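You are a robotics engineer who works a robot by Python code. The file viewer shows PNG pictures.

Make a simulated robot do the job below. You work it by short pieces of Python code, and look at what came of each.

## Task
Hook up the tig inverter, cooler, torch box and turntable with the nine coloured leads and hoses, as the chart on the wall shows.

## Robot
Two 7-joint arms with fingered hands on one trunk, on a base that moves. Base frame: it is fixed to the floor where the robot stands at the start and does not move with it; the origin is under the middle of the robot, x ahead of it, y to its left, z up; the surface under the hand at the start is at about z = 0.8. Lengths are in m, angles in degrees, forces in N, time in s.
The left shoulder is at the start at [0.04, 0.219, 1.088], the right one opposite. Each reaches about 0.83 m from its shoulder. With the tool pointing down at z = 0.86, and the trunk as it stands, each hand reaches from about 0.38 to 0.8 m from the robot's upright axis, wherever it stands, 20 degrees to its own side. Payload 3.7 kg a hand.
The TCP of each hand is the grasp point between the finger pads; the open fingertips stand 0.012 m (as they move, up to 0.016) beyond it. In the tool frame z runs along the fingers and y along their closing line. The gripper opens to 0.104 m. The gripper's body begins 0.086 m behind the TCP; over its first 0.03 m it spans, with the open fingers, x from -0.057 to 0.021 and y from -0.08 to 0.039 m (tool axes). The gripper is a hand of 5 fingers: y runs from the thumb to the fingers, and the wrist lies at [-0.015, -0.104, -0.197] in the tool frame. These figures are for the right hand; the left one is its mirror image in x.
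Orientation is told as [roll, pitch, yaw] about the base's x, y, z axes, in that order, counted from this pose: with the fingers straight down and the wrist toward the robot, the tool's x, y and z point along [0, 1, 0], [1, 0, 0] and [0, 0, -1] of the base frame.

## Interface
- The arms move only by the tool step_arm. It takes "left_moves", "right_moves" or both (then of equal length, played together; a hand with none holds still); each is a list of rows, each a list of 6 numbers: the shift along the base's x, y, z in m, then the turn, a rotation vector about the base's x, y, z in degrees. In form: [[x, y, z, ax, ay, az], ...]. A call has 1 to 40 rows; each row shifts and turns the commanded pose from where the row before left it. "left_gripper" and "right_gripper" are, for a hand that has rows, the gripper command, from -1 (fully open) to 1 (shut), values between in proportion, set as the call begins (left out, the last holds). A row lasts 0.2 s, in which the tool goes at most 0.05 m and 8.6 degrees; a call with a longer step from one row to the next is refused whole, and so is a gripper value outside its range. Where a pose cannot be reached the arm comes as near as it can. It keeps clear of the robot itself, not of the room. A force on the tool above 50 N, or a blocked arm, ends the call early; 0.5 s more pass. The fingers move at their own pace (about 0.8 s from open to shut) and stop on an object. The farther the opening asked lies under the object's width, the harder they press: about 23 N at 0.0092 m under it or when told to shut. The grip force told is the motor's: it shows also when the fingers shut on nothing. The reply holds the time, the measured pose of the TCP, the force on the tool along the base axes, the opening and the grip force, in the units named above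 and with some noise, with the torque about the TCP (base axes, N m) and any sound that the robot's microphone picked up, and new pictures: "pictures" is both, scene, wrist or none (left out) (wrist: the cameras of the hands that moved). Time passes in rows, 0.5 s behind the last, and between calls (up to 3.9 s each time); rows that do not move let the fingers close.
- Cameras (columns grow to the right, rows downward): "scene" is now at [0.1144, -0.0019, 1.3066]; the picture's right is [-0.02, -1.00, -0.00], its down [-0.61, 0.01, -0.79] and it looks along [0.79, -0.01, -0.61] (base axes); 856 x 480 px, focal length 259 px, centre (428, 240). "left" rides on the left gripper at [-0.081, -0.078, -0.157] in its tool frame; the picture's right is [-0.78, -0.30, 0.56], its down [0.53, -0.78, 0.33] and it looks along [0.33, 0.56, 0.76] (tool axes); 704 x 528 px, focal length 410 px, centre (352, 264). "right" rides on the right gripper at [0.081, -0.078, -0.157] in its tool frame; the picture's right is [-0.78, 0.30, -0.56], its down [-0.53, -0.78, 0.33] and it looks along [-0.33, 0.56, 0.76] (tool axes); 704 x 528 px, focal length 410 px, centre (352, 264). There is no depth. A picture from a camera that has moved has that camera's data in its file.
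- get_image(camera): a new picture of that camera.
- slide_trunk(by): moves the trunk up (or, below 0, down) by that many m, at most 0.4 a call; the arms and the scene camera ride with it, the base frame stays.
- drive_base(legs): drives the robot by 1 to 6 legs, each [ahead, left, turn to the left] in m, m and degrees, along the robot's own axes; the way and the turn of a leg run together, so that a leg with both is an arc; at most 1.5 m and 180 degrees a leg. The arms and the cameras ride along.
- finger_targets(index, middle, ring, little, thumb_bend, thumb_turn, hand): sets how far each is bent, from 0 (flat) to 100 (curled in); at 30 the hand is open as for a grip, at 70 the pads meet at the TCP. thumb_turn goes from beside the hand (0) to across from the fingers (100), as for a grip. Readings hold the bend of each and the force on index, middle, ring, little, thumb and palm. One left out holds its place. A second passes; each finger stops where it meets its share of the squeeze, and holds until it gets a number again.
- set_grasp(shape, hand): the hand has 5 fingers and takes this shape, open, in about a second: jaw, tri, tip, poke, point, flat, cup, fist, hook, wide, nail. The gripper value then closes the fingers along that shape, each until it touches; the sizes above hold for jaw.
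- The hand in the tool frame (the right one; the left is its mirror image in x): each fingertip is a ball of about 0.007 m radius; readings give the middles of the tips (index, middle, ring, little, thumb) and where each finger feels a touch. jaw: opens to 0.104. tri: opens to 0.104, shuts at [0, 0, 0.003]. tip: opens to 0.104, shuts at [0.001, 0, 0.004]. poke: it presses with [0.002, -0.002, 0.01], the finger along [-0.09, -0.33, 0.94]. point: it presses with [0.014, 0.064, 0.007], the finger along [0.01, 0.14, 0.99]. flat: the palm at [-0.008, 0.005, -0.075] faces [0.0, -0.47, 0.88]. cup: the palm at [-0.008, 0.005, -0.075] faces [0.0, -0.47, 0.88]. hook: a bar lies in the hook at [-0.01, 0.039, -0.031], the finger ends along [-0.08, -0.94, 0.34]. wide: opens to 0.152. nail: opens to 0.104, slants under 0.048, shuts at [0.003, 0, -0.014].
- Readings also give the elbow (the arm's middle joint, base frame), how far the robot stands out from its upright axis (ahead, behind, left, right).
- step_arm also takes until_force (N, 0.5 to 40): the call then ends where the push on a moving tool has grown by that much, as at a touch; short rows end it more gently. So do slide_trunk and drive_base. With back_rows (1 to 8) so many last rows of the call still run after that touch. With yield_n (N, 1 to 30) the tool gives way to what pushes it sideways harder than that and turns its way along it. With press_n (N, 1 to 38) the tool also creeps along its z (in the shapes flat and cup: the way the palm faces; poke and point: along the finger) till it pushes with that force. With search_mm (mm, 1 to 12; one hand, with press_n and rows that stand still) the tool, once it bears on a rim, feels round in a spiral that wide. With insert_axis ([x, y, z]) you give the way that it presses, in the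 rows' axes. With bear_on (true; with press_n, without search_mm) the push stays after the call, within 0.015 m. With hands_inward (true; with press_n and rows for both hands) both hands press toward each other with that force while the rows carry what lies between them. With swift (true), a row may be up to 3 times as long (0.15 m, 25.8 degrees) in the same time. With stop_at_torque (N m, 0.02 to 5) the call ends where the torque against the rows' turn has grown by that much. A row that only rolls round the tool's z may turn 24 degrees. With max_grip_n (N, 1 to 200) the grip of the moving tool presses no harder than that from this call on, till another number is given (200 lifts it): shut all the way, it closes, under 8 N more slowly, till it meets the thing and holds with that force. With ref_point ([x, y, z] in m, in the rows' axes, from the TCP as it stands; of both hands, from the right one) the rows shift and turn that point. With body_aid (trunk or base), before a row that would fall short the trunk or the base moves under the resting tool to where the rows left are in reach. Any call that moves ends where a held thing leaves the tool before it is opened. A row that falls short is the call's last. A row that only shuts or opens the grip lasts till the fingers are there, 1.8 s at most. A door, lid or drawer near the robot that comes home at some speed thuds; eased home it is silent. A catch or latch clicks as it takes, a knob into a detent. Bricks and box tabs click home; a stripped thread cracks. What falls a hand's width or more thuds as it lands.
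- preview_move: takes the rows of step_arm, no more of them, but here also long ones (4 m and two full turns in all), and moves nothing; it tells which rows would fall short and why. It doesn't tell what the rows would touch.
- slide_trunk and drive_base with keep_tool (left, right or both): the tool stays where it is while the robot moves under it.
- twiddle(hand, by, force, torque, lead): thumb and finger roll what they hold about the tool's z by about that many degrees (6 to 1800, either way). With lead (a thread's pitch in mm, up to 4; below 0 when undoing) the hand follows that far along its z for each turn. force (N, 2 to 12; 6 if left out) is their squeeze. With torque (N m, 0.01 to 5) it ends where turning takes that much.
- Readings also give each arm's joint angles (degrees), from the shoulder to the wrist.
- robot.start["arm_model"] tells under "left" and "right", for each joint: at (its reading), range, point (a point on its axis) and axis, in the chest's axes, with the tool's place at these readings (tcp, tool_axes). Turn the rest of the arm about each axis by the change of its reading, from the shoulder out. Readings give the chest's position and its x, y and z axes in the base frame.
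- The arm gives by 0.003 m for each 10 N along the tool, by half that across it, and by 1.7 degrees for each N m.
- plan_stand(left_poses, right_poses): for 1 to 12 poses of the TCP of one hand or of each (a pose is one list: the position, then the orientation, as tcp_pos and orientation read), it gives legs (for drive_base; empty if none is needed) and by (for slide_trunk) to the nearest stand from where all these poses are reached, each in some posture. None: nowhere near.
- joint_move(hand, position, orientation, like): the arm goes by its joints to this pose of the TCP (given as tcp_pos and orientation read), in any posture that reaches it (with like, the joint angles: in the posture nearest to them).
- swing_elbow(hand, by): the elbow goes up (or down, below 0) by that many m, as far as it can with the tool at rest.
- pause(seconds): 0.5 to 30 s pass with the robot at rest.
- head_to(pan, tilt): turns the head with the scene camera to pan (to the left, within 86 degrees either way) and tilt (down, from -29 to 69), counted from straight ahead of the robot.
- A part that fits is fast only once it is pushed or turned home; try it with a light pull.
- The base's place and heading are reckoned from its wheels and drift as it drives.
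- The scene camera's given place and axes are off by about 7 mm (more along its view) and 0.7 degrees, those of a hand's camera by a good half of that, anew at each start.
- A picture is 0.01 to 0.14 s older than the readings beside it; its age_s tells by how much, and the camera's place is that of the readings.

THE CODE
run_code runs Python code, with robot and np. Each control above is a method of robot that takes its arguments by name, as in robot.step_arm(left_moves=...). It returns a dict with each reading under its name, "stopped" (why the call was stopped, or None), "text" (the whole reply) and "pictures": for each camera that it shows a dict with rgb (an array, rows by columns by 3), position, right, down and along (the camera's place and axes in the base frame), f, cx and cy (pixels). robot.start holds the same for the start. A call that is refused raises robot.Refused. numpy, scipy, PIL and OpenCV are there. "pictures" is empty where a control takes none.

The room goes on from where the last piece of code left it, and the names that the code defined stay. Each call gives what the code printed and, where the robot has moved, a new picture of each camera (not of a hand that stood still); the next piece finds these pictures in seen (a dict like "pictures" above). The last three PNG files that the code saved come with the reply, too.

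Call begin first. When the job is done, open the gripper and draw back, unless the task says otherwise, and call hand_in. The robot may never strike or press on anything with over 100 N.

Request:
begin()

```text
The code runs in /workdir/runs/start0.
clock: 0.0
left_tcp_pos: [0.5171, 0.1564, 1.2163]
left_orientation: [0.0, 0.0, 0.0]
left_ft_force: [-0.8, -0.2, -0.7]
left_ft_torque: [0.02, 0.02, 0.0]
left_opening: 0.1034
left_finger_force: 0.1
left_shape: jaw
left_bend: [30.0, 30.0, 30.0, 30.0, 30.0, 97.0]
left_finger forces: [0.0, 0.0, 0.1, 0.1, 0.0, 0.0]
left_fingertips: [[-0.006, 0.0577, 0.0027], [0.0107, 0.0591, 0.0046], [0.0277, 0.0595, -0.0005], [0.0434, 0.0571, -0.0195], [0.0003, -0.0593, 0.0016]]
left_joint angles: [109.0, 25.1, -51.5, 78.8, 65.9, -115.2, 42.5]
left_elbow: [0.3119, 0.3415, 1.1951]
right_tcp_pos: [0.3791, -0.195, 1.1704]
right_orientation: [0.0, 0.0, 0.0]
right_ft_force: [0.0, -0.1, 0.2]
right_ft_torque: [0.02, 0.0, 0.01]
right_opening: 0.1038
right_finger_force: 0.0
right_shape: jaw
right_bend: [30.0, 30.0, 30.0, 30.0, 30.0, 97.0]
right_finger forces: [0.0, 0.0, 0.0, 0.0, 0.0, 0.0]
right_fingertips: [[0.0064, 0.058, 0.0029], [-0.0112, 0.059, 0.0041], [-0.028, 0.0589, 0.0004], [-0.0428, 0.0568, -0.0191], [0.0002, -0.0585, 0.0017]]
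right_joint angles: [-1.5, 140.6, 40.1, 114.0, 122.0, -67.1, 50.7]
right_elbow: [0.0599, -0.4116, 1.34]
trunk travel left (down, up): [-0.325, 0.146]
robot x, y, heading: [-0.0013, -0.0022, -0.1]
stands out: [0.593, 0.387, 0.419, 0.488]
chest position: [0.0016, -0.0009, 1.0864]
chest axes: [[1.0, 0.0, -0.0012], [0.0, 1.0, 0.0003], [0.0012, -0.0003, 1.0]]
head pan, tilt: [-0.9, 37.8]
at 0 s; pictures: scene, right, left
```

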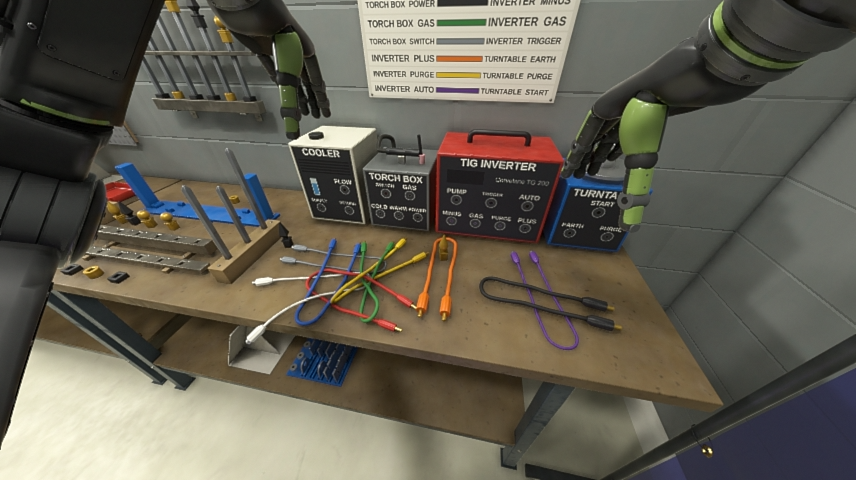

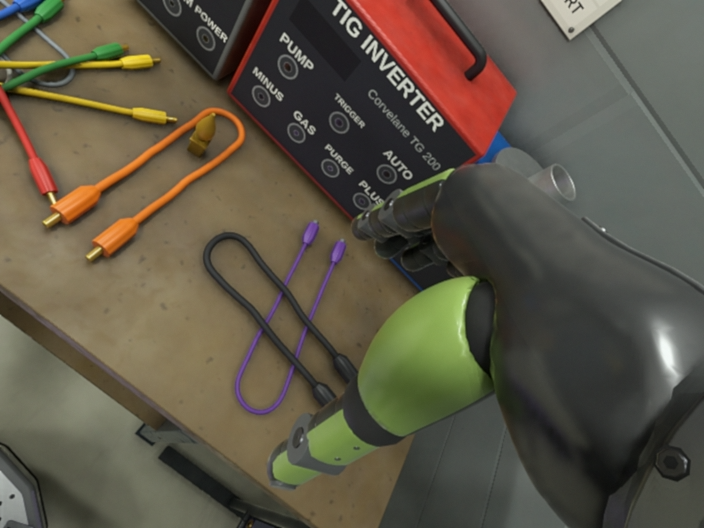

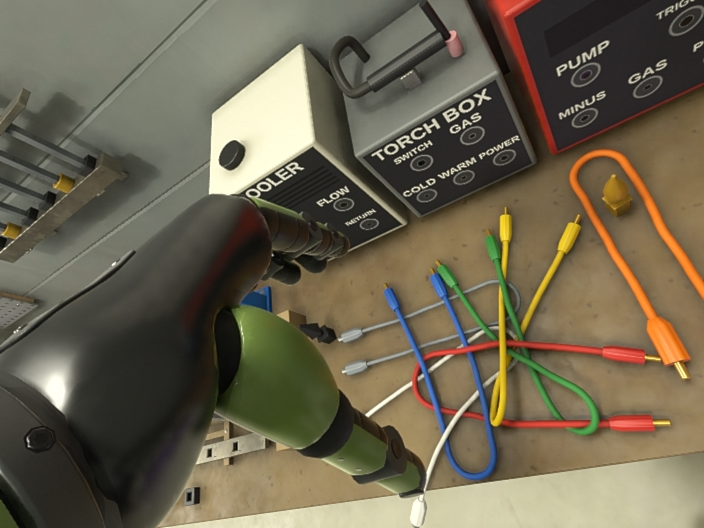

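```python
import numpy as np, cv2, os
from PIL import Image
print(robot.start.keys())
print(robot.start['arm_model'])
for k,v in robot.start['pictures'].items():
    print(k,{a:b for a,b in v.items() if a!='rgb'})
P0=robot.start['pictures']
r=robot.head_to(pan=0,tilt=5)
print(r['text'])
def save(p,name,crop=None,s=1):
    im=Image.fromarray(np.asarray(p['rgb'] if isinstance(p,dict) else p).astype(np.uint8))
    if crop: im=im.crop(crop)
    if s!=1: im=im.resize((int(im.width*s),int(im.height*s)),Image.LANCZOS)
    im.save(name)
save(r['pictures']['scene'],'chart.png',(330,90,620,290),4)
```

```text
dict_keys(['stopped', 'text', 'clock', 'left_tcp_pos', 'left_orientation', 'left_ft_force', 'left_ft_torque', 'left_opening', 'left_finger_force', 'left_shape', 'left_bend', 'left_finger forces', 'left_fingertips', 'left_joint angles', 'left_elbow', 'right_tcp_pos', 'right_orientation', 'right_ft_force', 'right_ft_torque', 'right_opening', 'right_finger_force', 'right_shape', 'right_bend', 'right_finger forces', 'right_fingertips', 'right_joint angles', 'right_elbow', 'trunk travel left (down, up)', 'robot x, y, heading', 'stands out', 'chest position', 'chest axes', 'head pan, tilt', 'pictures', 'arm_model'])
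{'left': {'at': [108.96, 25.15, -51.48, 78.75, 65.85, -115.17, 42.53], 'range': [[-66.0, 170.0], [-23.0, 147.0], [-147.0, 147.0], [2.0, 144.0], [-164.0, 164.0], [-115.0, 115.0], [-172.0, 172.0]], 'point': [[0.0387, 0.151, 0.0006], [0.0387, 0.2195, 0.0006], [0.1201, 0.2599, 0.0286], [0.3124, 0.3402, 0.1081], [0.3546, 0.294, 0.1807], [0.4095, 0.1722, 0.3283], [0.4427, 0.1722, 0.2844]], 'axis': [[0.0, -1.0, 0.0003], [-0.3261, 0.0003, 0.9453], [-0.8557, -0.425, -0.2951], [0.5053, -0.564, -0.6531], [-0.276, 0.6115, -0.7416], [-0.5393, -0.7371, -0.4071], [-0.6026, 0.0002, 0.798]], 'slides': [False, False, False, False, False, False, False], 'tcp': [0.5142, 0.1572, 0.1312], 'tool_axes': [[-0.0001, 1.0, -0.0003], [1.0, 0.0001, 0.001], [0.001, -0.0003, -1.0]]}, 'right': {'at': [-1.51, 140.55, 40.07, 114.0, 121.98, -67.11, 50.7], 'range': [[-66.0, 170.0], [-23.0, 147.0], [-147.0, 147.0], [2.0, 144.0], [-164.0, 164.0], [-115.0, 115.0], [-172.0, 172.0]], 'point': [[0.0387, -0.1503, 0.0007], [0.0387, -0.2188, 0.0007], [0.0406, -0.2792, 0.0742], [0.0604, -0.4103, 0.2534], [0.1327, -0.3511, 0.2746], [0.2721, -0.2092, 0.2829], [0.3053, -0.2092, 0.239]], 'axis': [[0.0, -1.0, 0.0003], [-0.9997, 0.0, 0.0253], [0.0195, -0.6351, 0.7722], [-0.6312, 0.5911, 0.5021], [0.7004, 0.7126, 0.0416], [0.617, -0.6336, 0.4668], [0.6031, -0.0004, -0.7976]], 'slides': [False, False, False, False, False, False, False], 'tcp': [0.3769, -0.1943, 0.0858], 'tool_axes': [[0.0004, 1.0, -0.0001], [1.0, -0.0004, 0.0016], [0.0016, -0.0001, -1.0]]}}
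scene {'position': array([ 0.1144, -0.0019,  1.3066]), 'right': array([-1.590e-02, -9.999e-01, -3.000e-04]), 'down': array([-0.6139,  0.01  , -0.7893]), 'along': array([ 0.7892, -0.0124, -0.614 ]), 'f': 259.3, 'cx': 428.0, 'cy': 240.0, 'age_s': 0.022}
right {'position': array([ 0.3041, -0.1122,  1.329 ]), 'right': array([ 0.2962, -0.7761,  0.5568]), 'down': array([-0.7765, -0.5351, -0.3327]), 'along': array([ 0.5562, -0.3337, -0.7611]), 'f': 409.6, 'cx': 352.0, 'cy': 264.0, 'age_s': 0.046}
left {'position': array([0.44  , 0.0754, 1.3742]), 'right': array([-0.2967, -0.7762, -0.5564]), 'down': array([-0.7759,  0.5356, -0.3332]), 'along': array([ 0.5566,  0.3329, -0.7612]), 'f': 409.6, 'cx': 352.0, 'cy': 264.0, 'age_s': 0.031}
clock: 1.4
left_tcp_pos: [0.5169, 0.1566, 1.216]
left_orientation: [0.0, 0.0, 0.0]
left_ft_force: [-0.4, -0.2, 0.2]
left_ft_torque: [-0.02, -0.04, 0.0]
left_opening: 0.1034
left_finger_force: 0.0
left_shape: jaw
left_bend: [30.0, 30.0, 30.0, 30.0, 30.0, 97.0]
left_finger forces: [0.0, 0.1, 0.0, 0.0, 0.1, 0.0]
left_fingertips: [[-0.006, 0.0577, 0.0027], [0.0107, 0.0591, 0.0046], [0.0277, 0.0595, -0.0005], [0.0434, 0.0571, -0.0195], [0.0003, -0.0593, 0.0016]]
left_joint angles: [108.9, 25.2, -51.5, 78.8, 65.9, -115.2, 42.5]
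left_elbow: [0.3119, 0.3415, 1.1951]
right_tcp_pos: [0.3789, -0.1948, 1.1703]
right_orientation: [0.0, 0.1, 0.0]
right_ft_force: [-0.4, 1.0, -0.2]
right_ft_torque: [0.01, 0.0, -0.02]
right_opening: 0.1038
right_finger_force: 0.1
right_shape: jaw
right_bend: [30.0, 30.0, 30.0, 30.0, 30.0, 97.0]
right_finger forces: [0.0, 0.0, 0.1, 0.0, 0.0, 0.0]
right_fingertips: [[0.0064, 0.058, 0.0029], [-0.0112, 0.059, 0.0041], [-0.028, 0.0589, 0.0004], [-0.0428, 0.0568, -0.0191], [0.0002, -0.0585, 0.0017]]
right_joint angles: [-1.5, 140.6, 40.1, 114.0, 122.0, -67.1, 50.7]
right_elbow: [0.0599, -0.4116, 1.34]
trunk travel left (down, up): [-0.325, 0.146]
robot x, y, heading: [-0.0013, -0.0022, -0.1]
stands out: [0.593, 0.387, 0.419, 0.488]
chest position: [0.0016, -0.0009, 1.0864]
chest axes: [[1.0, 0.0, -0.0012], [0.0, 1.0, 0.0003], [0.0012, -0.0003, 1.0]]
head pan, tilt: [0.1, 4.9]
at 1 s; pictures: scene, chart.png
```

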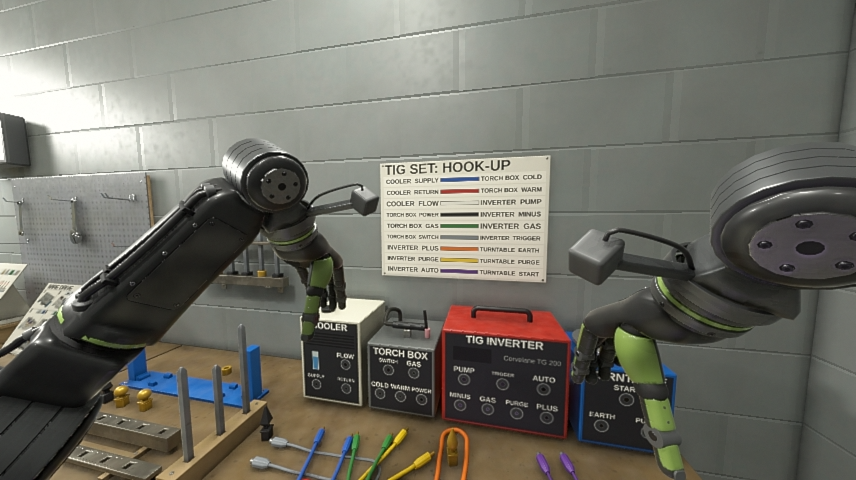

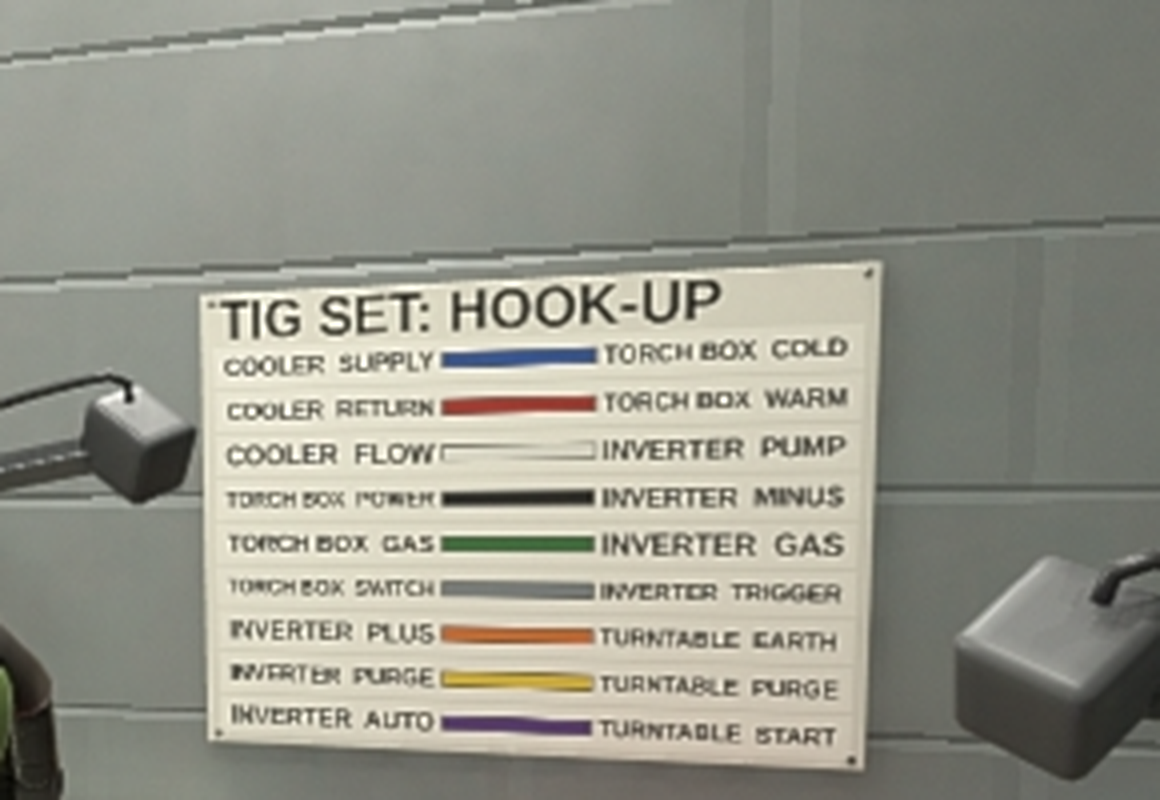

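```python
Pchart=r['pictures']['scene']
r=robot.head_to(pan=0,tilt=40)
S0=r['pictures']['scene']
save(S0,'a.png',(230,100,660,360),3)
save(P0['left'],'b.png',(300,30,704,528),2.5)
save(P0['right'],'c.png',(0,0,450,430),2.5)
```

```text
at 3 s; pictures: scene, a.png, b.png, c.png
```

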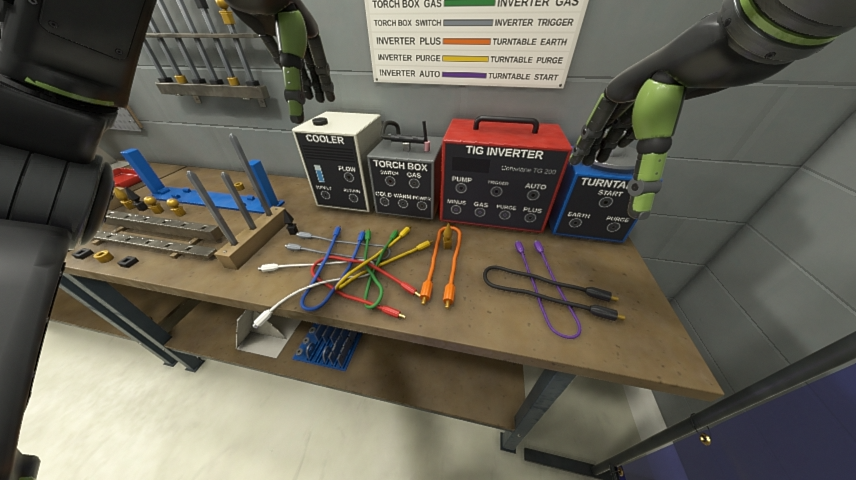

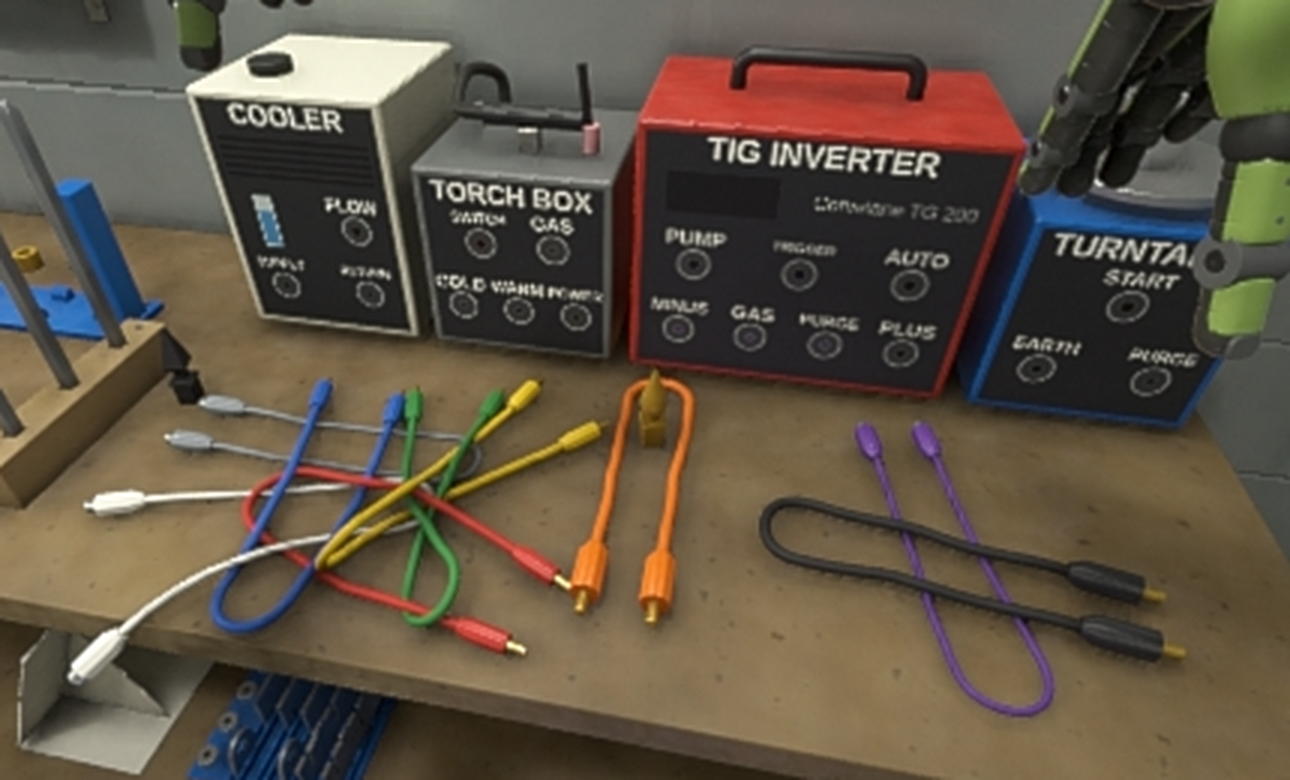

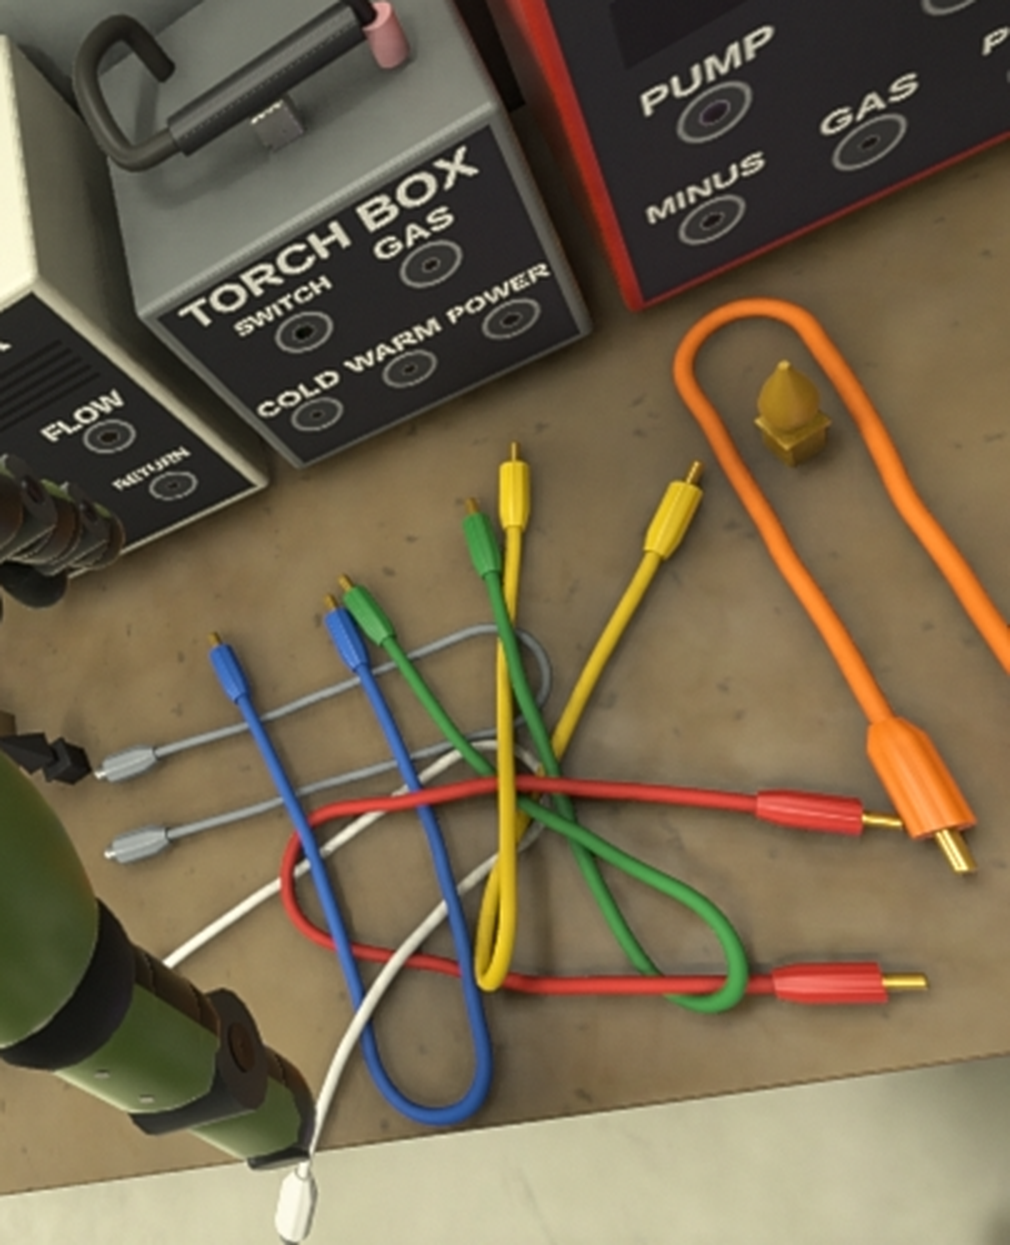

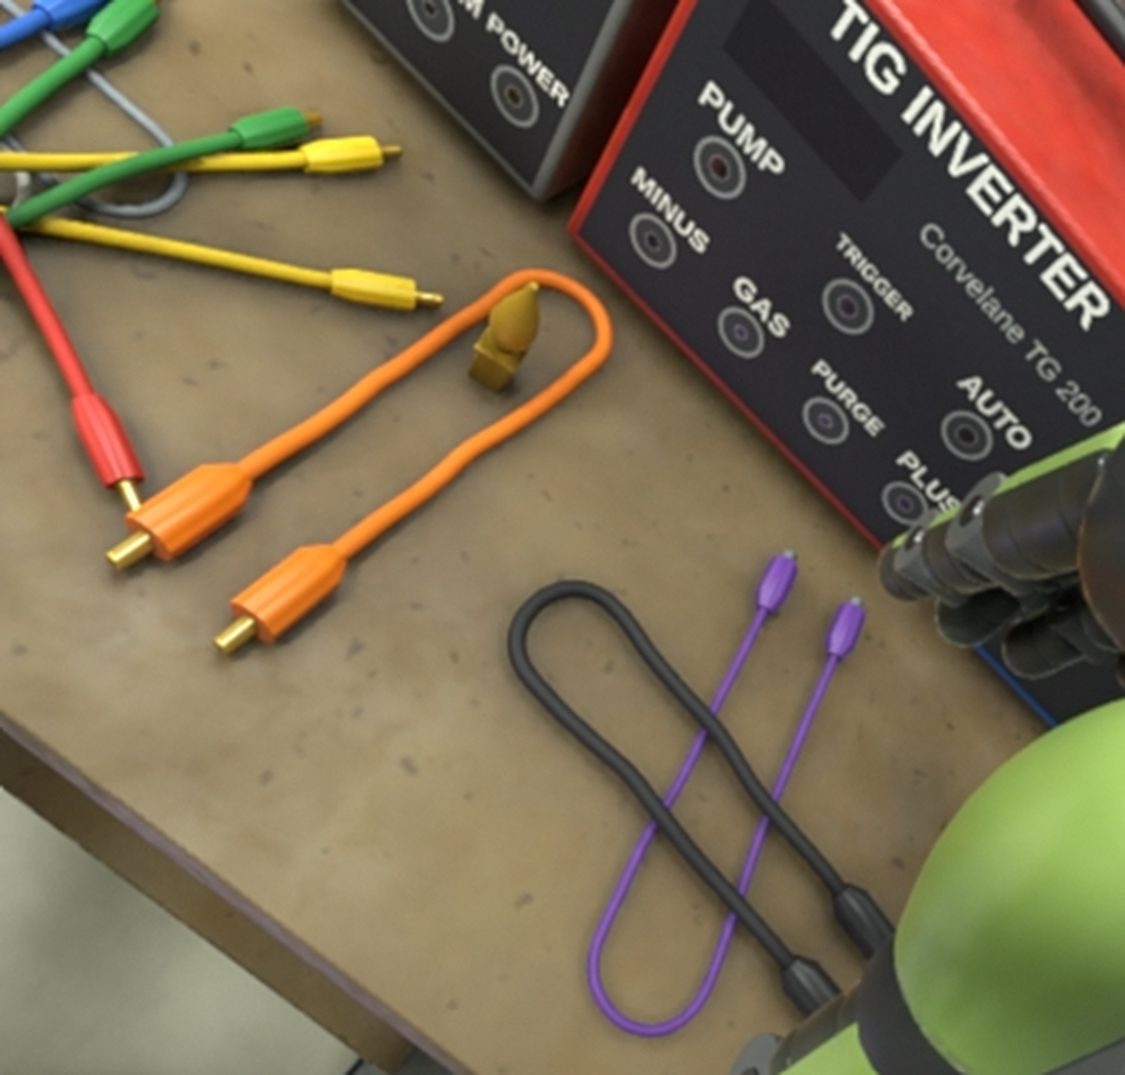

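```python
from scipy.spatial.transform import Rotation as Rot
def ray(p,u,v):
    d=p['along']+p['right']*(u-p['cx'])/p['f']+p['down']*(v-p['cy'])/p['f']
    return np.array(p['position'],float),d/np.linalg.norm(d)
def proj(p,X):
    d=np.asarray(X,float)-p['position']
    z=d@p['along']
    return np.stack([p['cx']+p['f']*(d@p['right'])/z,p['cy']+p['f']*(d@p['down'])/z],-1)
def tri(obs):
    A=np.zeros((3,3));b=np.zeros(3)
    for p,u,v in obs:
        o,d=ray(p,u,v);M=np.eye(3)-np.outer(d,d);A+=M;b+=M@o
    X=np.linalg.solve(A,b)
    return X,[np.round(proj(p,X)-[u,v],1) for p,u,v in obs]
def onz(p,u,v,z):
    o,d=ray(p,u,v);return o+d*(z-o[2])/d[2]
np.set_printoptions(precision=4,suppress=True,linewidth=160)
L=P0['left'];R_=P0['right']
def s(u,v): return (S0,230+u/3,100+v/3)
def l(u,v): return (L,300+u/2.5,30+v/2.5)
def rr(u,v): return (R_,u/2.5,v/2.5)
pts={'PUMP':[s(693,264),l(714,112),rr(719,167)],
'MINUS':[s(678,329),l(711,220),rr(653,241)],
'IGAS':[s(749,336),l(869,143),rr(741,332)],
'TRIG':[s(799,274),rr(848,306)],
'IPURGE':[s(824,345),rr(826,420)],
'AUTO':[s(909,285),rr(967,434)],
'PLUS':[s(900,353),rr(905,503)],
'POWER':[s(576,317),l(511,319),rr(514,95)],
'WARM':[s(518,311),l(409,369),rr(431,9)],
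'COLD':[s(463,305),l(316,414)],
'SWITCH':[s(481,243),l(304,332)],
'TGAS':[s(552,249),l(430,264)],
'FLOW':[s(356,231),l(110,436)],
'RETURN':[s(370,294),l(173,485)],
'or1tip':[s(579,610),l(966,872),rr(113,563)],
'or2tip':[s(651,621),rr(220,646)],
'y1tip':[s(543,381),l(515,443),rr(401,151)],
'y2tip':[s(609,424),l(698,462),rr(442,299)],
'brass tip':[s(656,370),l(783,361),rr(535,284)],
'inv corner':[s(632,362),l(637,309),rr(570,233)],
'p1':[s(859,424),rr(790,552)],'p2':[s(916,423),rr(858,599)],
}
for k,o in pts.items(): print(k,*tri(o))
```

```text
PUMP [ 0.7924 -0.0916  0.9383] [array([-1.2, -2.6]), array([-1.5,  0.5]), array([-0.4,  7.6])]
MINUS [ 0.7971 -0.0826  0.8607] [array([-1.2, -2.6]), array([-1.8,  0.6]), array([-0.1,  7.3])]
IGAS [ 0.7821 -0.1538  0.8613] [array([-1.3, -2.4]), array([-1.9,  0.4]), array([-0.2,  6.7])]
TRIG [ 0.793  -0.1938  0.9243] [array([-2.2, -1.8]), array([1.2, 5.8])]
IPURGE [ 0.7926 -0.2334  0.84  ] [array([-2.4, -1.6]), array([1.5, 5.2])]
AUTO [ 0.7802 -0.2985  0.9182] [array([-2.6, -1.4]), array([1.6, 5.1])]
PLUS [ 0.7781 -0.3088  0.8389] [array([-2.5, -1.3]), array([1.7, 4.6])]
POWER [0.8152 0.0229 0.8647] [array([-0.9, -2.9]), array([-1.8,  0.7]), array([-0.1,  8.5])]
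WARM [0.8295 0.0836 0.8629] [array([-0.4, -2.8]), array([-2.2,  0.7]), array([-0.6,  8.5])]
COLD [0.8542 0.1444 0.8451] [array([ 0.6, -0.1]), array([-0.8,  0.9])]
SWITCH [0.8445 0.1165 0.9255] [array([ 0.4, -0.1]), array([-0.6,  0.7])]
TGAS [0.8281 0.0425 0.9274] [array([ 0.4, -0.1]), array([-0.6,  0.8])]
FLOW [0.8718 0.2507 0.925 ] [array([ 0.8, -0. ]), array([-1.1,  1.1])]
RETURN [0.8745 0.2515 0.8467] [array([ 0.6, -0. ]), array([-0.9,  0.9])]
or1tip [0.4815 0.0148 0.8104] [array([-1.2, -3.2]), array([-4.1,  1.9]), array([2.8, 8.6])]
or2tip [ 0.4777 -0.0367  0.7982] [array([-3. , -2.3]), array([3.2, 6.8])]
y1tip [0.779  0.0583 0.8084] [array([-1., -3.]), array([-2.2,  1. ]), array([0.5, 8.9])]
y2tip [ 0.7067 -0.0103  0.8091] [array([-1.3, -3.1]), array([-2.5,  1.1]), array([0.8, 8.6])]
brass tip [ 0.6918 -0.0525  0.8853] [array([-1.2, -2.9]), array([-2.5,  1.5]), array([0.9, 8.1])]
inv corner [ 0.8085 -0.0378  0.8112] [array([-0.8, -2.7]), array([-2.3,  1.2]), array([0. , 7.4])]
p1 [ 0.7281 -0.2654  0.7848] [array([-2.5, -1.4]), array([1.8, 4.5])]
p2 [ 0.7304 -0.3251  0.7835] [array([-2.6, -1.2]), array([1.9, 4.2])]
at 3 s; pictures: none, as the robot has not moved
```

```python
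print(os.cpu_count())
for u,v in [(62,270),(300,312),(500,354),(722,394),(632,243)]: print(onz(S0,u,v,0.8))
print('left cam edge',onz(L,300,508,0.8),onz(L,704,451,0.8))
print('right cam edge',onz(R_,0,283,0.8),onz(R_,190,430,0.8))
r=robot.head_to(pan=0,tilt=69)
Sd=r['pictures']['scene']
print(r['text'][-400:])
print(Sd['position'])
```

```text
2
[0.5852 0.97   0.8   ]
[0.4562 0.2904 0.8   ]
[ 0.3598 -0.1421  0.8   ]
[ 0.2883 -0.5187  0.8   ]
[ 0.6965 -0.6047  0.8   ]
left cam edge [0.5253 0.5601 0.8   ] [0.4183 0.0384 0.8   ]
right cam edge [0.4161 0.0178 0.8   ] [ 0.363  -0.2277  0.8   ]
.0585, 0.0017]]
right_joint angles: [-1.5, 140.6, 40.1, 114.0, 122.0, -67.1, 50.7]
right_elbow: [0.0599, -0.4116, 1.34]
trunk travel left (down, up): [-0.325, 0.146]
robot x, y, heading: [-0.0013, -0.0022, -0.1]
stands out: [0.593, 0.387, 0.419, 0.488]
chest position: [0.0016, -0.0009, 1.0864]
chest axes: [[1.0, 0.0, -0.0012], [0.0, 1.0, 0.0003], [0.0012, -0.0003, 1.0]]
head pan, tilt: [0.1, 68.7]
[ 0.0804 -0.0003  1.2647]
at 4 s; pictures: scene
```

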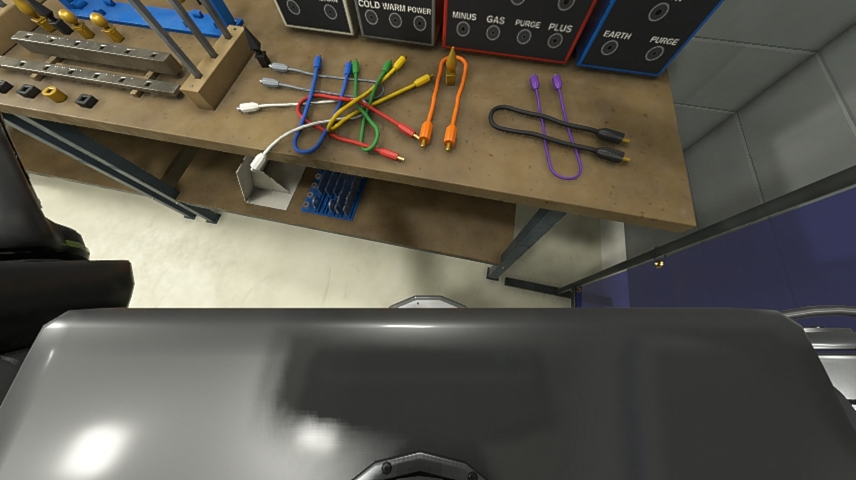

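```python
r=robot.head_to(pan=-65,tilt=35); Sr=r['pictures']['scene']; save(Sr,'a.png')
r=robot.head_to(pan=65,tilt=35); Sl=r['pictures']['scene']; save(Sl,'b.png')
r=robot.head_to(pan=0,tilt=40)
for z in (0.1,0.2,0.3): print(onz(Sd,428,296,z), onz(R_,25,470,z))
print('screen foot',onz(Sd,505,283,0.03),onz(Sd,575,294,0.03))
print('leg',onz(Sd,495,278,0.0))
```

```text
[0.266  0.0004 0.1   ] [ 0.2407 -0.0972  0.1   ]
[0.2501 0.0004 0.2   ] [ 0.2459 -0.0984  0.2   ]
[0.2342 0.0003 0.3   ] [ 0.251  -0.0996  0.3   ]
screen foot [ 0.3395 -0.369   0.03  ] [ 0.2876 -0.6942  0.03  ]
leg [ 0.3707 -0.3311  0.    ]
at 10 s; pictures: scene, a.png, b.png
```

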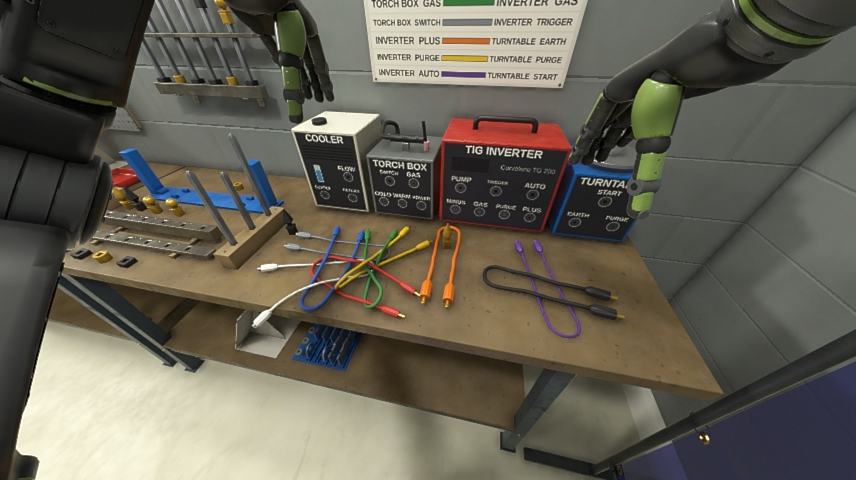

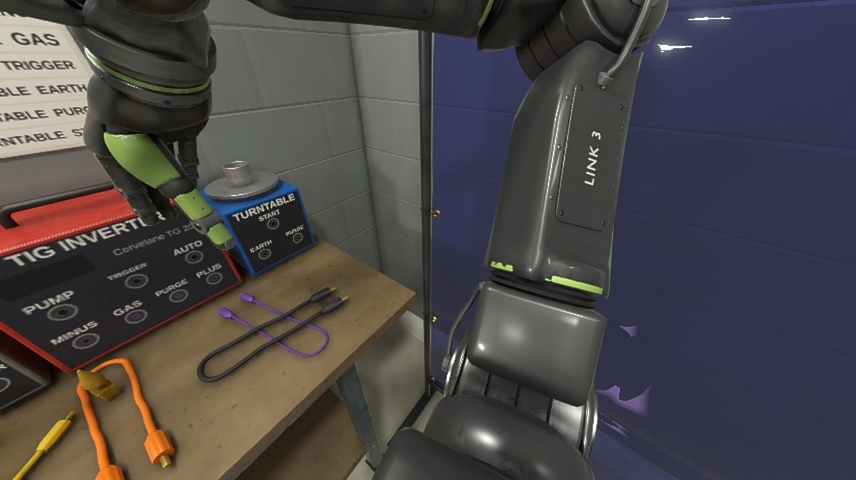

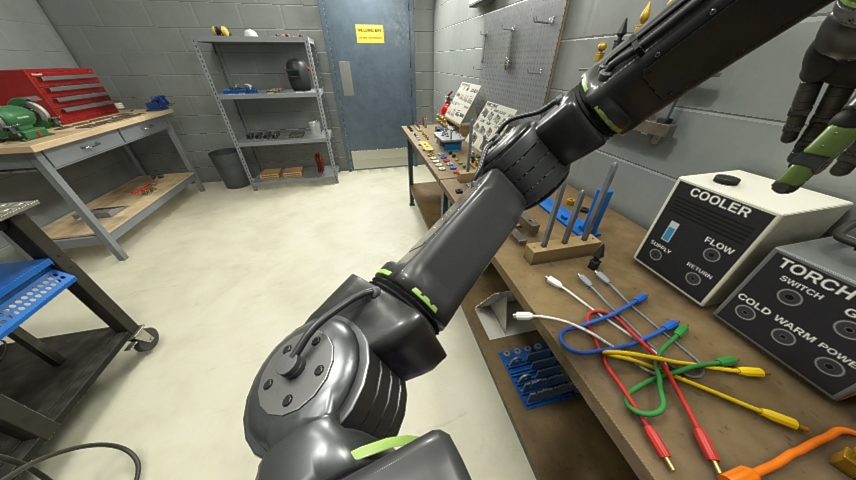

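```python
from scipy.optimize import least_squares
R0=np.array([[0,1,0],[1,0,0],[0,0,-1.]]).T
def o2R(o): return Rot.from_euler('xyz',o,degrees=True).as_matrix()@R0
def R2o(R): return Rot.from_matrix(R@R0.T).as_euler('xyz',degrees=True)
def rv(v): return Rot.from_rotvec(np.asarray(v,float),degrees=True).as_matrix()
def unit(v): v=np.asarray(v,float); return v/np.linalg.norm(v)
ST={'r':r}
def upd(r):
    if 'left_tcp_pos' in r: ST['r']=r
    return r
def pose(h,r=None):
    r=r or ST['r']; return np.array(r[h+'_tcp_pos'],float),o2R(r[h+'_orientation'])
AM=robot.start['arm_model']
def _rod(a,t):
    K=np.array([[0,-a[2],a[1]],[a[2],0,-a[0]],[-a[1],a[0],0]]);return np.eye(3)+np.sin(t)*K+(1-np.cos(t))*K@K
AMn={h:dict(at=np.array(m['at']),rng=np.array(m['range']),pt=np.array(m['point']),ax=np.array([unit(a) for a in m['axis']]),tcp=np.array(m['tcp']),R=np.array(m['tool_axes']).T) for h,m in AM.items()}
def fk(h,q):
    m=AMn[h];R=np.eye(3);t=np.zeros(3);P=[];A=[]
    for i in range(7):
        P.append(R@m['pt'][i]+t);A.append(R@m['ax'][i])
        Ri=_rod(m['ax'][i],np.radians(q[i]-m['at'][i]));ti=m['pt'][i]-Ri@m['pt'][i]
        t=R@ti+t;R=R@Ri
    return R@m['tcp']+t,R@m['R'],np.array(P),np.array(A)
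def chest(r=None):
    r=r or ST['r']; return np.array(r['chest position']),np.array(r['chest axes']).T
for h in ('left','right'):
    p,R,P,A=fk(h,r[h+'_joint angles']);c,C=chest()
    print(c+C@p,pose(h)[0],R2o(C@R),c+C@P[3],r[h+'_elbow'])
    print(np.linalg.norm(P[3]-P[1]),np.linalg.norm(P[5]-P[3]),R.T@(P[5]-p),R.T@A[6])
def rows_to(p0,R0_,p1,R1,step=0.03,astep=6.0):
    dp=np.asarray(p1,float)-p0;dr=Rot.from_matrix(R1@R0_.T).as_rotvec(degrees=True)
    n=int(max(1,np.ceil(np.linalg.norm(dp)/step-1e-6),np.ceil(np.linalg.norm(dr)/astep-1e-6)))
    return [list(dp/n)+list(dr/n)]*n
def brief(r,hs=('left','right')):
    for h in hs:
        print(h,'pos',r[h+'_tcp_pos'],'ori',r[h+'_orientation'],'F',r[h+'_ft_force'],'T',r[h+'_ft_torque'],'open',r[h+'_opening'],'gf',r[h+'_finger_force'],'q',r[h+'_joint angles'])
    if r.get('stopped'): print('STOPPED:',r['stopped'])
KNOWN=set(robot.start.keys())
def extra(r):
    out=[ln for ln in r['text'].split('\n') if ln.split(':')[0] not in KNOWN]
    if out: print('  >>',' | '.join(out))
print(robot.preview_move(right_moves=[[0.1,0,0,0,0,0]]))
```

```text
[0.5159 0.1567 1.2164] [0.517  0.1566 1.216 ] [ 0.0465  0.1045 -0.0226] [0.3141 0.3396 1.1939] [0.3119, 0.3415, 1.1951]
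0.3178622828852994 0.29349693137574806 [ 0.015  -0.1045 -0.1972] [ 0.     -0.6018 -0.7986]
[ 0.3785 -0.1948  1.1718] [ 0.3789 -0.1948  1.1703] [-0.0177 -0.044   0.0071] [ 0.0623 -0.4109  1.3398] [0.0599, -0.4116, 1.34]
0.3178056482261357 0.29347632057296014 [-0.015  -0.1045 -0.1973] [-0.0001  0.6019  0.7986]
{'stopped': None, 'text': 'every row is in reach\nright fingertips at the last pose, as now bent (base frame): [[0.536, -0.189, 1.169], [0.537, -0.206, 1.168], [0.537, -0.223, 1.172], [0.535, -0.238, 1.191], [0.419, -0.195, 1.17]]', 'every row is in reach': '', 'right fingertips at the last pose, as now bent (base frame)': [[0.536, -0.189, 1.169], [0.537, -0.206, 1.168], [0.537, -0.223, 1.172], [0.535, -0.238, 1.191], [0.419, -0.195, 1.17]], 'pictures': {}}
at 10 s; pictures: scene
```

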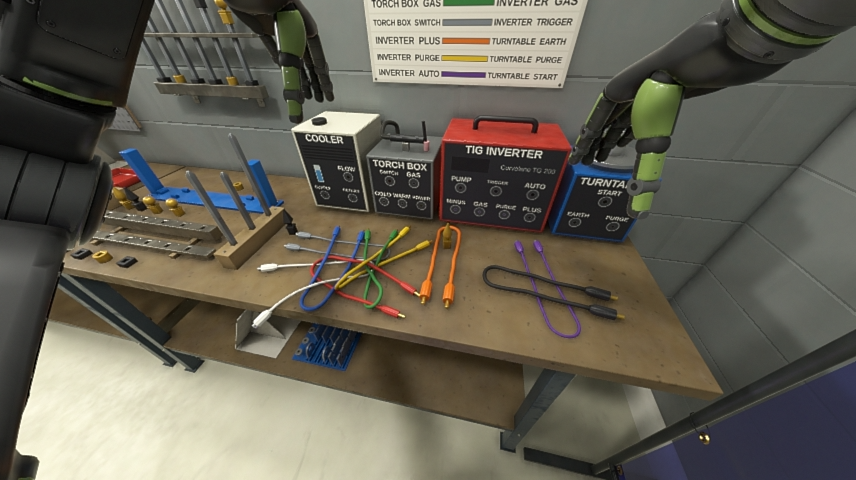

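```python
import pickle
SN=[]   # all snapshots
def snap(cam,tag=''):
    g=robot.get_image(camera=cam)
    p=g['pictures'][cam] if 'pictures' in g else g
    p=dict(p);p['cam']=cam;p['tag']=tag;p['id']=len(SN)
    SN.append(p);return p
def go(h,p=None,R=None,step=0.035,astep=6.5,check=True,quiet=False,**kw):
    p0,Rc=pose(h)
    if p is None:p=p0
    if R is None:R=Rc
    R=np.asarray(R,float)
    if R.shape==(3,):R=o2R(R)
    rows=rows_to(p0,Rc,p,R,step,astep)
    if check:
        pv=robot.preview_move(**{h+'_moves':rows})
        if 'every row is in reach' not in pv['text']:
            print('PREVIEW:',pv['text']);raise RuntimeError('not in reach')
    r=upd(robot.step_arm(**{h+'_moves':rows},**kw))
    if not quiet: brief(r,[h]);extra(r)
    if r.get('stopped') and 'until_force' not in kw: raise RuntimeError(r['stopped'])
    return r
g=robot.get_image(camera='right');print(g.keys(), g['text'][:300] if 'text' in g else '')
CALR=[]
for p,o in [((0.40,-0.20,1.08),(0,0,0)),((0.42,-0.28,1.03),(0,-20,10)),((0.45,-0.12,1.02),(10,-15,40)),((0.42,-0.10,1.02),(0,10,20))]:
    go('right',p,o); robot.pause(seconds=0.5); CALR.append(snap('right'))
def sheet(ps,name,cols=2,s=1):
    ims=[np.asarray(p['rgb'] if isinstance(p,dict) else p) for p in ps]
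    H=max(i.shape[0] for i in ims);W=max(i.shape[1] for i in ims)
    rows=-(-len(ims)//cols);o=np.zeros((rows*H,cols*W,3),np.uint8)
    for k,i in enumerate(ims): o[k//cols*H:k//cols*H+i.shape[0],k%cols*W:k%cols*W+i.shape[1]]=i
    save(o,name,s=s)
sheet(CALR,'a.png')
```

```text
dict_keys(['stopped', 'text', 'taken', 'pictures']) taken
right pos [0.3994, -0.2005, 1.0837] ori [0.1, 0.1, 0.0] F [0.4, 0.1, 0.0] T [-0.03, 0.03, -0.04] open 0.1037 gf 0.1 q [-11.3, 135.3, 39.2, 124.8, 105.2, -59.8, 63.0]
  >> right joints allow a turn about the tool's z of: [70.0, -160.0]
right pos [0.4138, -0.2553, 1.0456] ori [0.0, -13.8, 7.0] F [-0.3, 0.2, -0.4] T [-0.03, 0.02, -0.02] open 0.1037 gf 0.1 q [-4.8, 112.9, 26.0, 135.7, 78.4, -53.9, 59.4]
STOPPED: stopped in row 4 (right hand): the arm was blocked; the commanded pose is now the measured one
  >> right joints allow a turn about the tool's z of: [120.0, -220.0] | the right forearm leant on something, up to 36 N | stops so far: 1 | stopped in row 4 (right hand): the arm was blocked; the commanded pose is now the measured one
Traceback (most recent call last):
  File "code7", line 27, in <module>
    go('right',p,o); robot.pause(seconds=0.5); CALR.append(snap('right'))
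    ~~^^^^^^^^^^^^^
  File "code7", line 22, in go
    if r.get('stopped') and 'until_force' not in kw: raise RuntimeError(r['stopped'])
                                                     ^^^^^^^^^^^^^^^^^^^^^^^^^^^^^^^^
RuntimeError: stopped in row 4 (right hand): the arm was blocked; the commanded pose is now the measured one
at 14 s; pictures: scene, right
```

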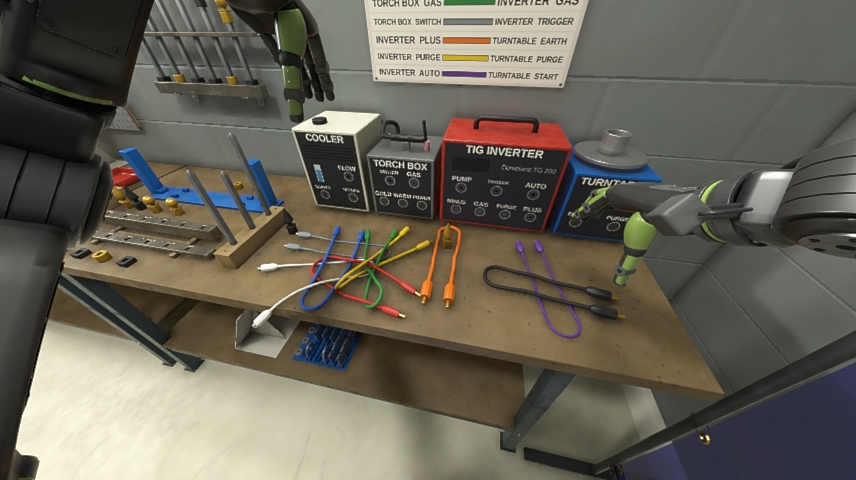

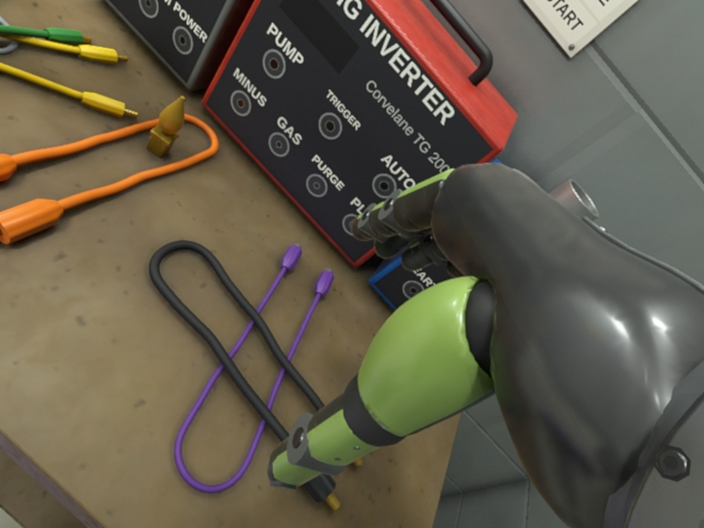

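```python
r=ST['r'];print(r['right_elbow'],r['stands out'],r['robot x, y, heading'])
r=go('right',(0.40,-0.20,1.10),(0,0,0),step=0.02,astep=4)
print(r['right_elbow'],r['stands out'])
r=upd(robot.head_to(pan=-80,tilt=20)); Sr2=r['pictures']['scene']; save(Sr2,'a.png')
r=upd(robot.head_to(pan=-65,tilt=35)); Sr3=r['pictures']['scene']; save(Sr3,'b.png')
r=upd(robot.head_to(pan=-86,tilt=60)); Sr4=r['pictures']['scene']
```

```text
[0.0677, -0.5096, 1.2141] [0.593, 0.387, 0.42, 0.583] [-0.0013, -0.0021, -0.1]
right pos [0.401, -0.2001, 1.1008] ori [0.2, -0.2, 0.0] F [-0.3, 0.4, 0.9] T [0.02, 0.04, -0.02] open 0.1037 gf 0.0 q [-9.9, 135.8, 39.6, 122.3, 108.2, -61.2, 60.0]
  >> right joints allow a turn about the tool's z of: [60.0, -160.0] | the right forearm leant on something, up to 14 N | stops so far: 1
[0.0941, -0.4301, 1.3173] [0.592, 0.387, 0.418, 0.508]
at 19 s; pictures: scene, right, a.png, b.png
```

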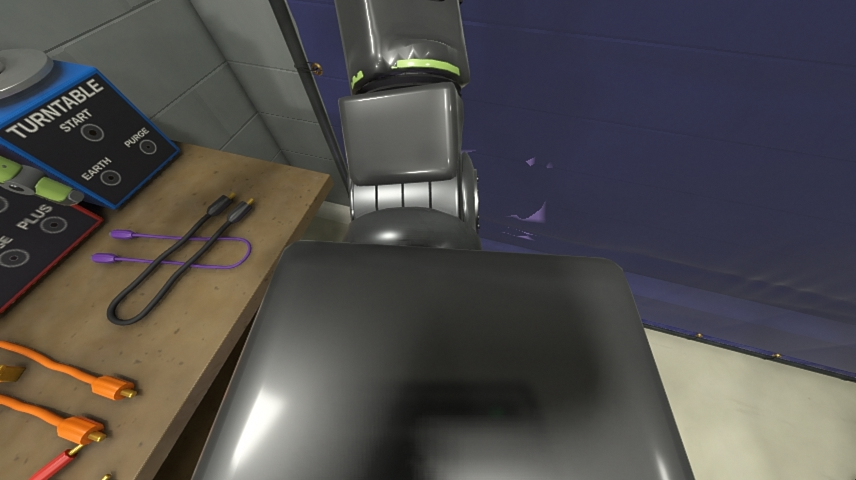

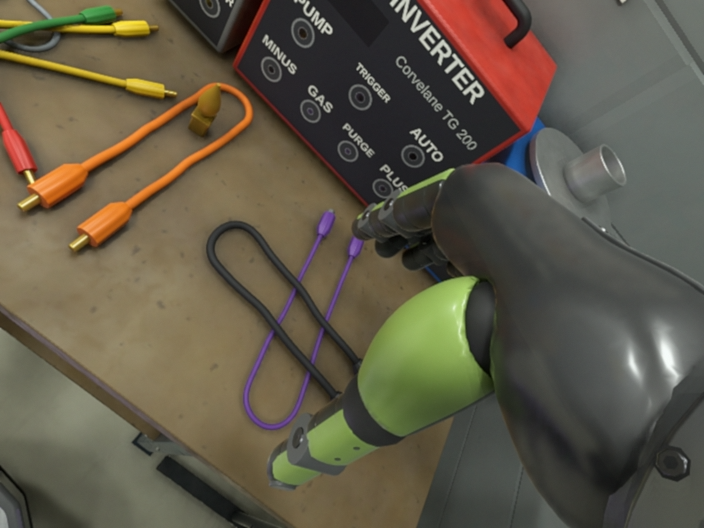

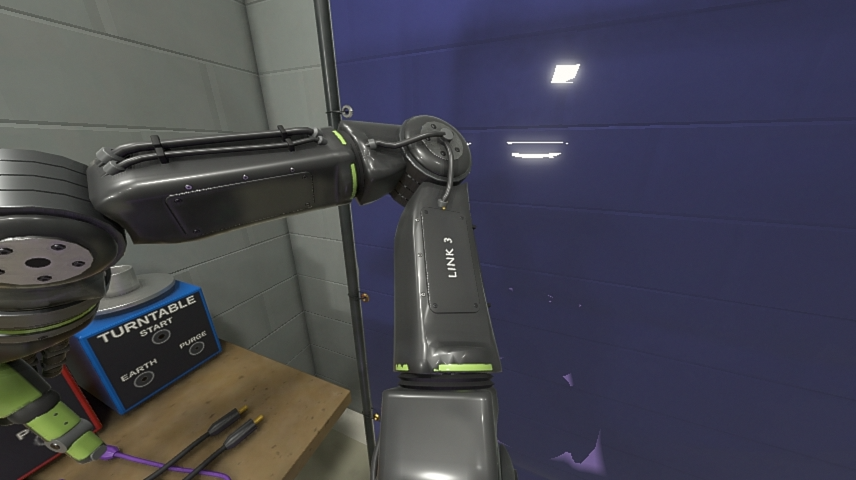

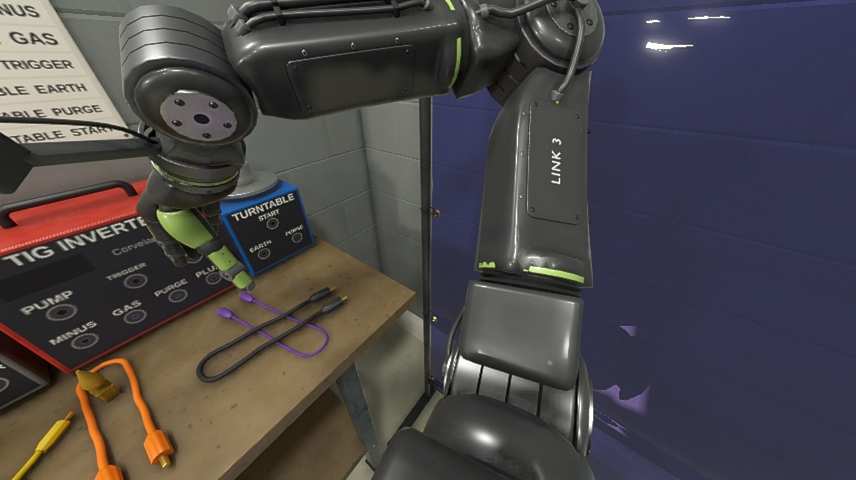

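```python
upd(robot.head_to(pan=0,tilt=42))
r=upd(robot.drive_base(legs=[[0,0.09,0],[0,0,-11.6],[0.095,0,0]]))
brief(r);extra(r);print(r['robot x, y, heading'],r['chest position'],r['chest axes'],r['stands out'])
```

```text
left pos [0.6316, 0.1216, 1.217] ori [0.1, 0.2, -11.4] F [-0.4, 0.9, -0.2] T [0.02, -0.06, -0.03] open 0.1037 gf 0.0 q [109.1, 25.0, -51.4, 78.7, 65.9, -115.4, 42.6]
right pos [0.4464, -0.205, 1.0987] ori [0.1, -0.2, -11.3] F [0.1, -0.1, 0.6] T [0.01, 0.02, -0.02] open 0.1037 gf 0.1 q [-9.8, 135.7, 39.6, 122.4, 108.1, -61.1, 60.0]
  >> stops so far: 1
[0.0898, 0.0736, -11.6] [0.0957, 0.0712, 1.0863] [[0.9801, -0.1986, -0.0017], [0.1986, 0.9801, 0.0004], [0.0016, -0.0007, 1.0]] [0.593, 0.387, 0.418, 0.508]
at 25 s; pictures: scene, right, left
```

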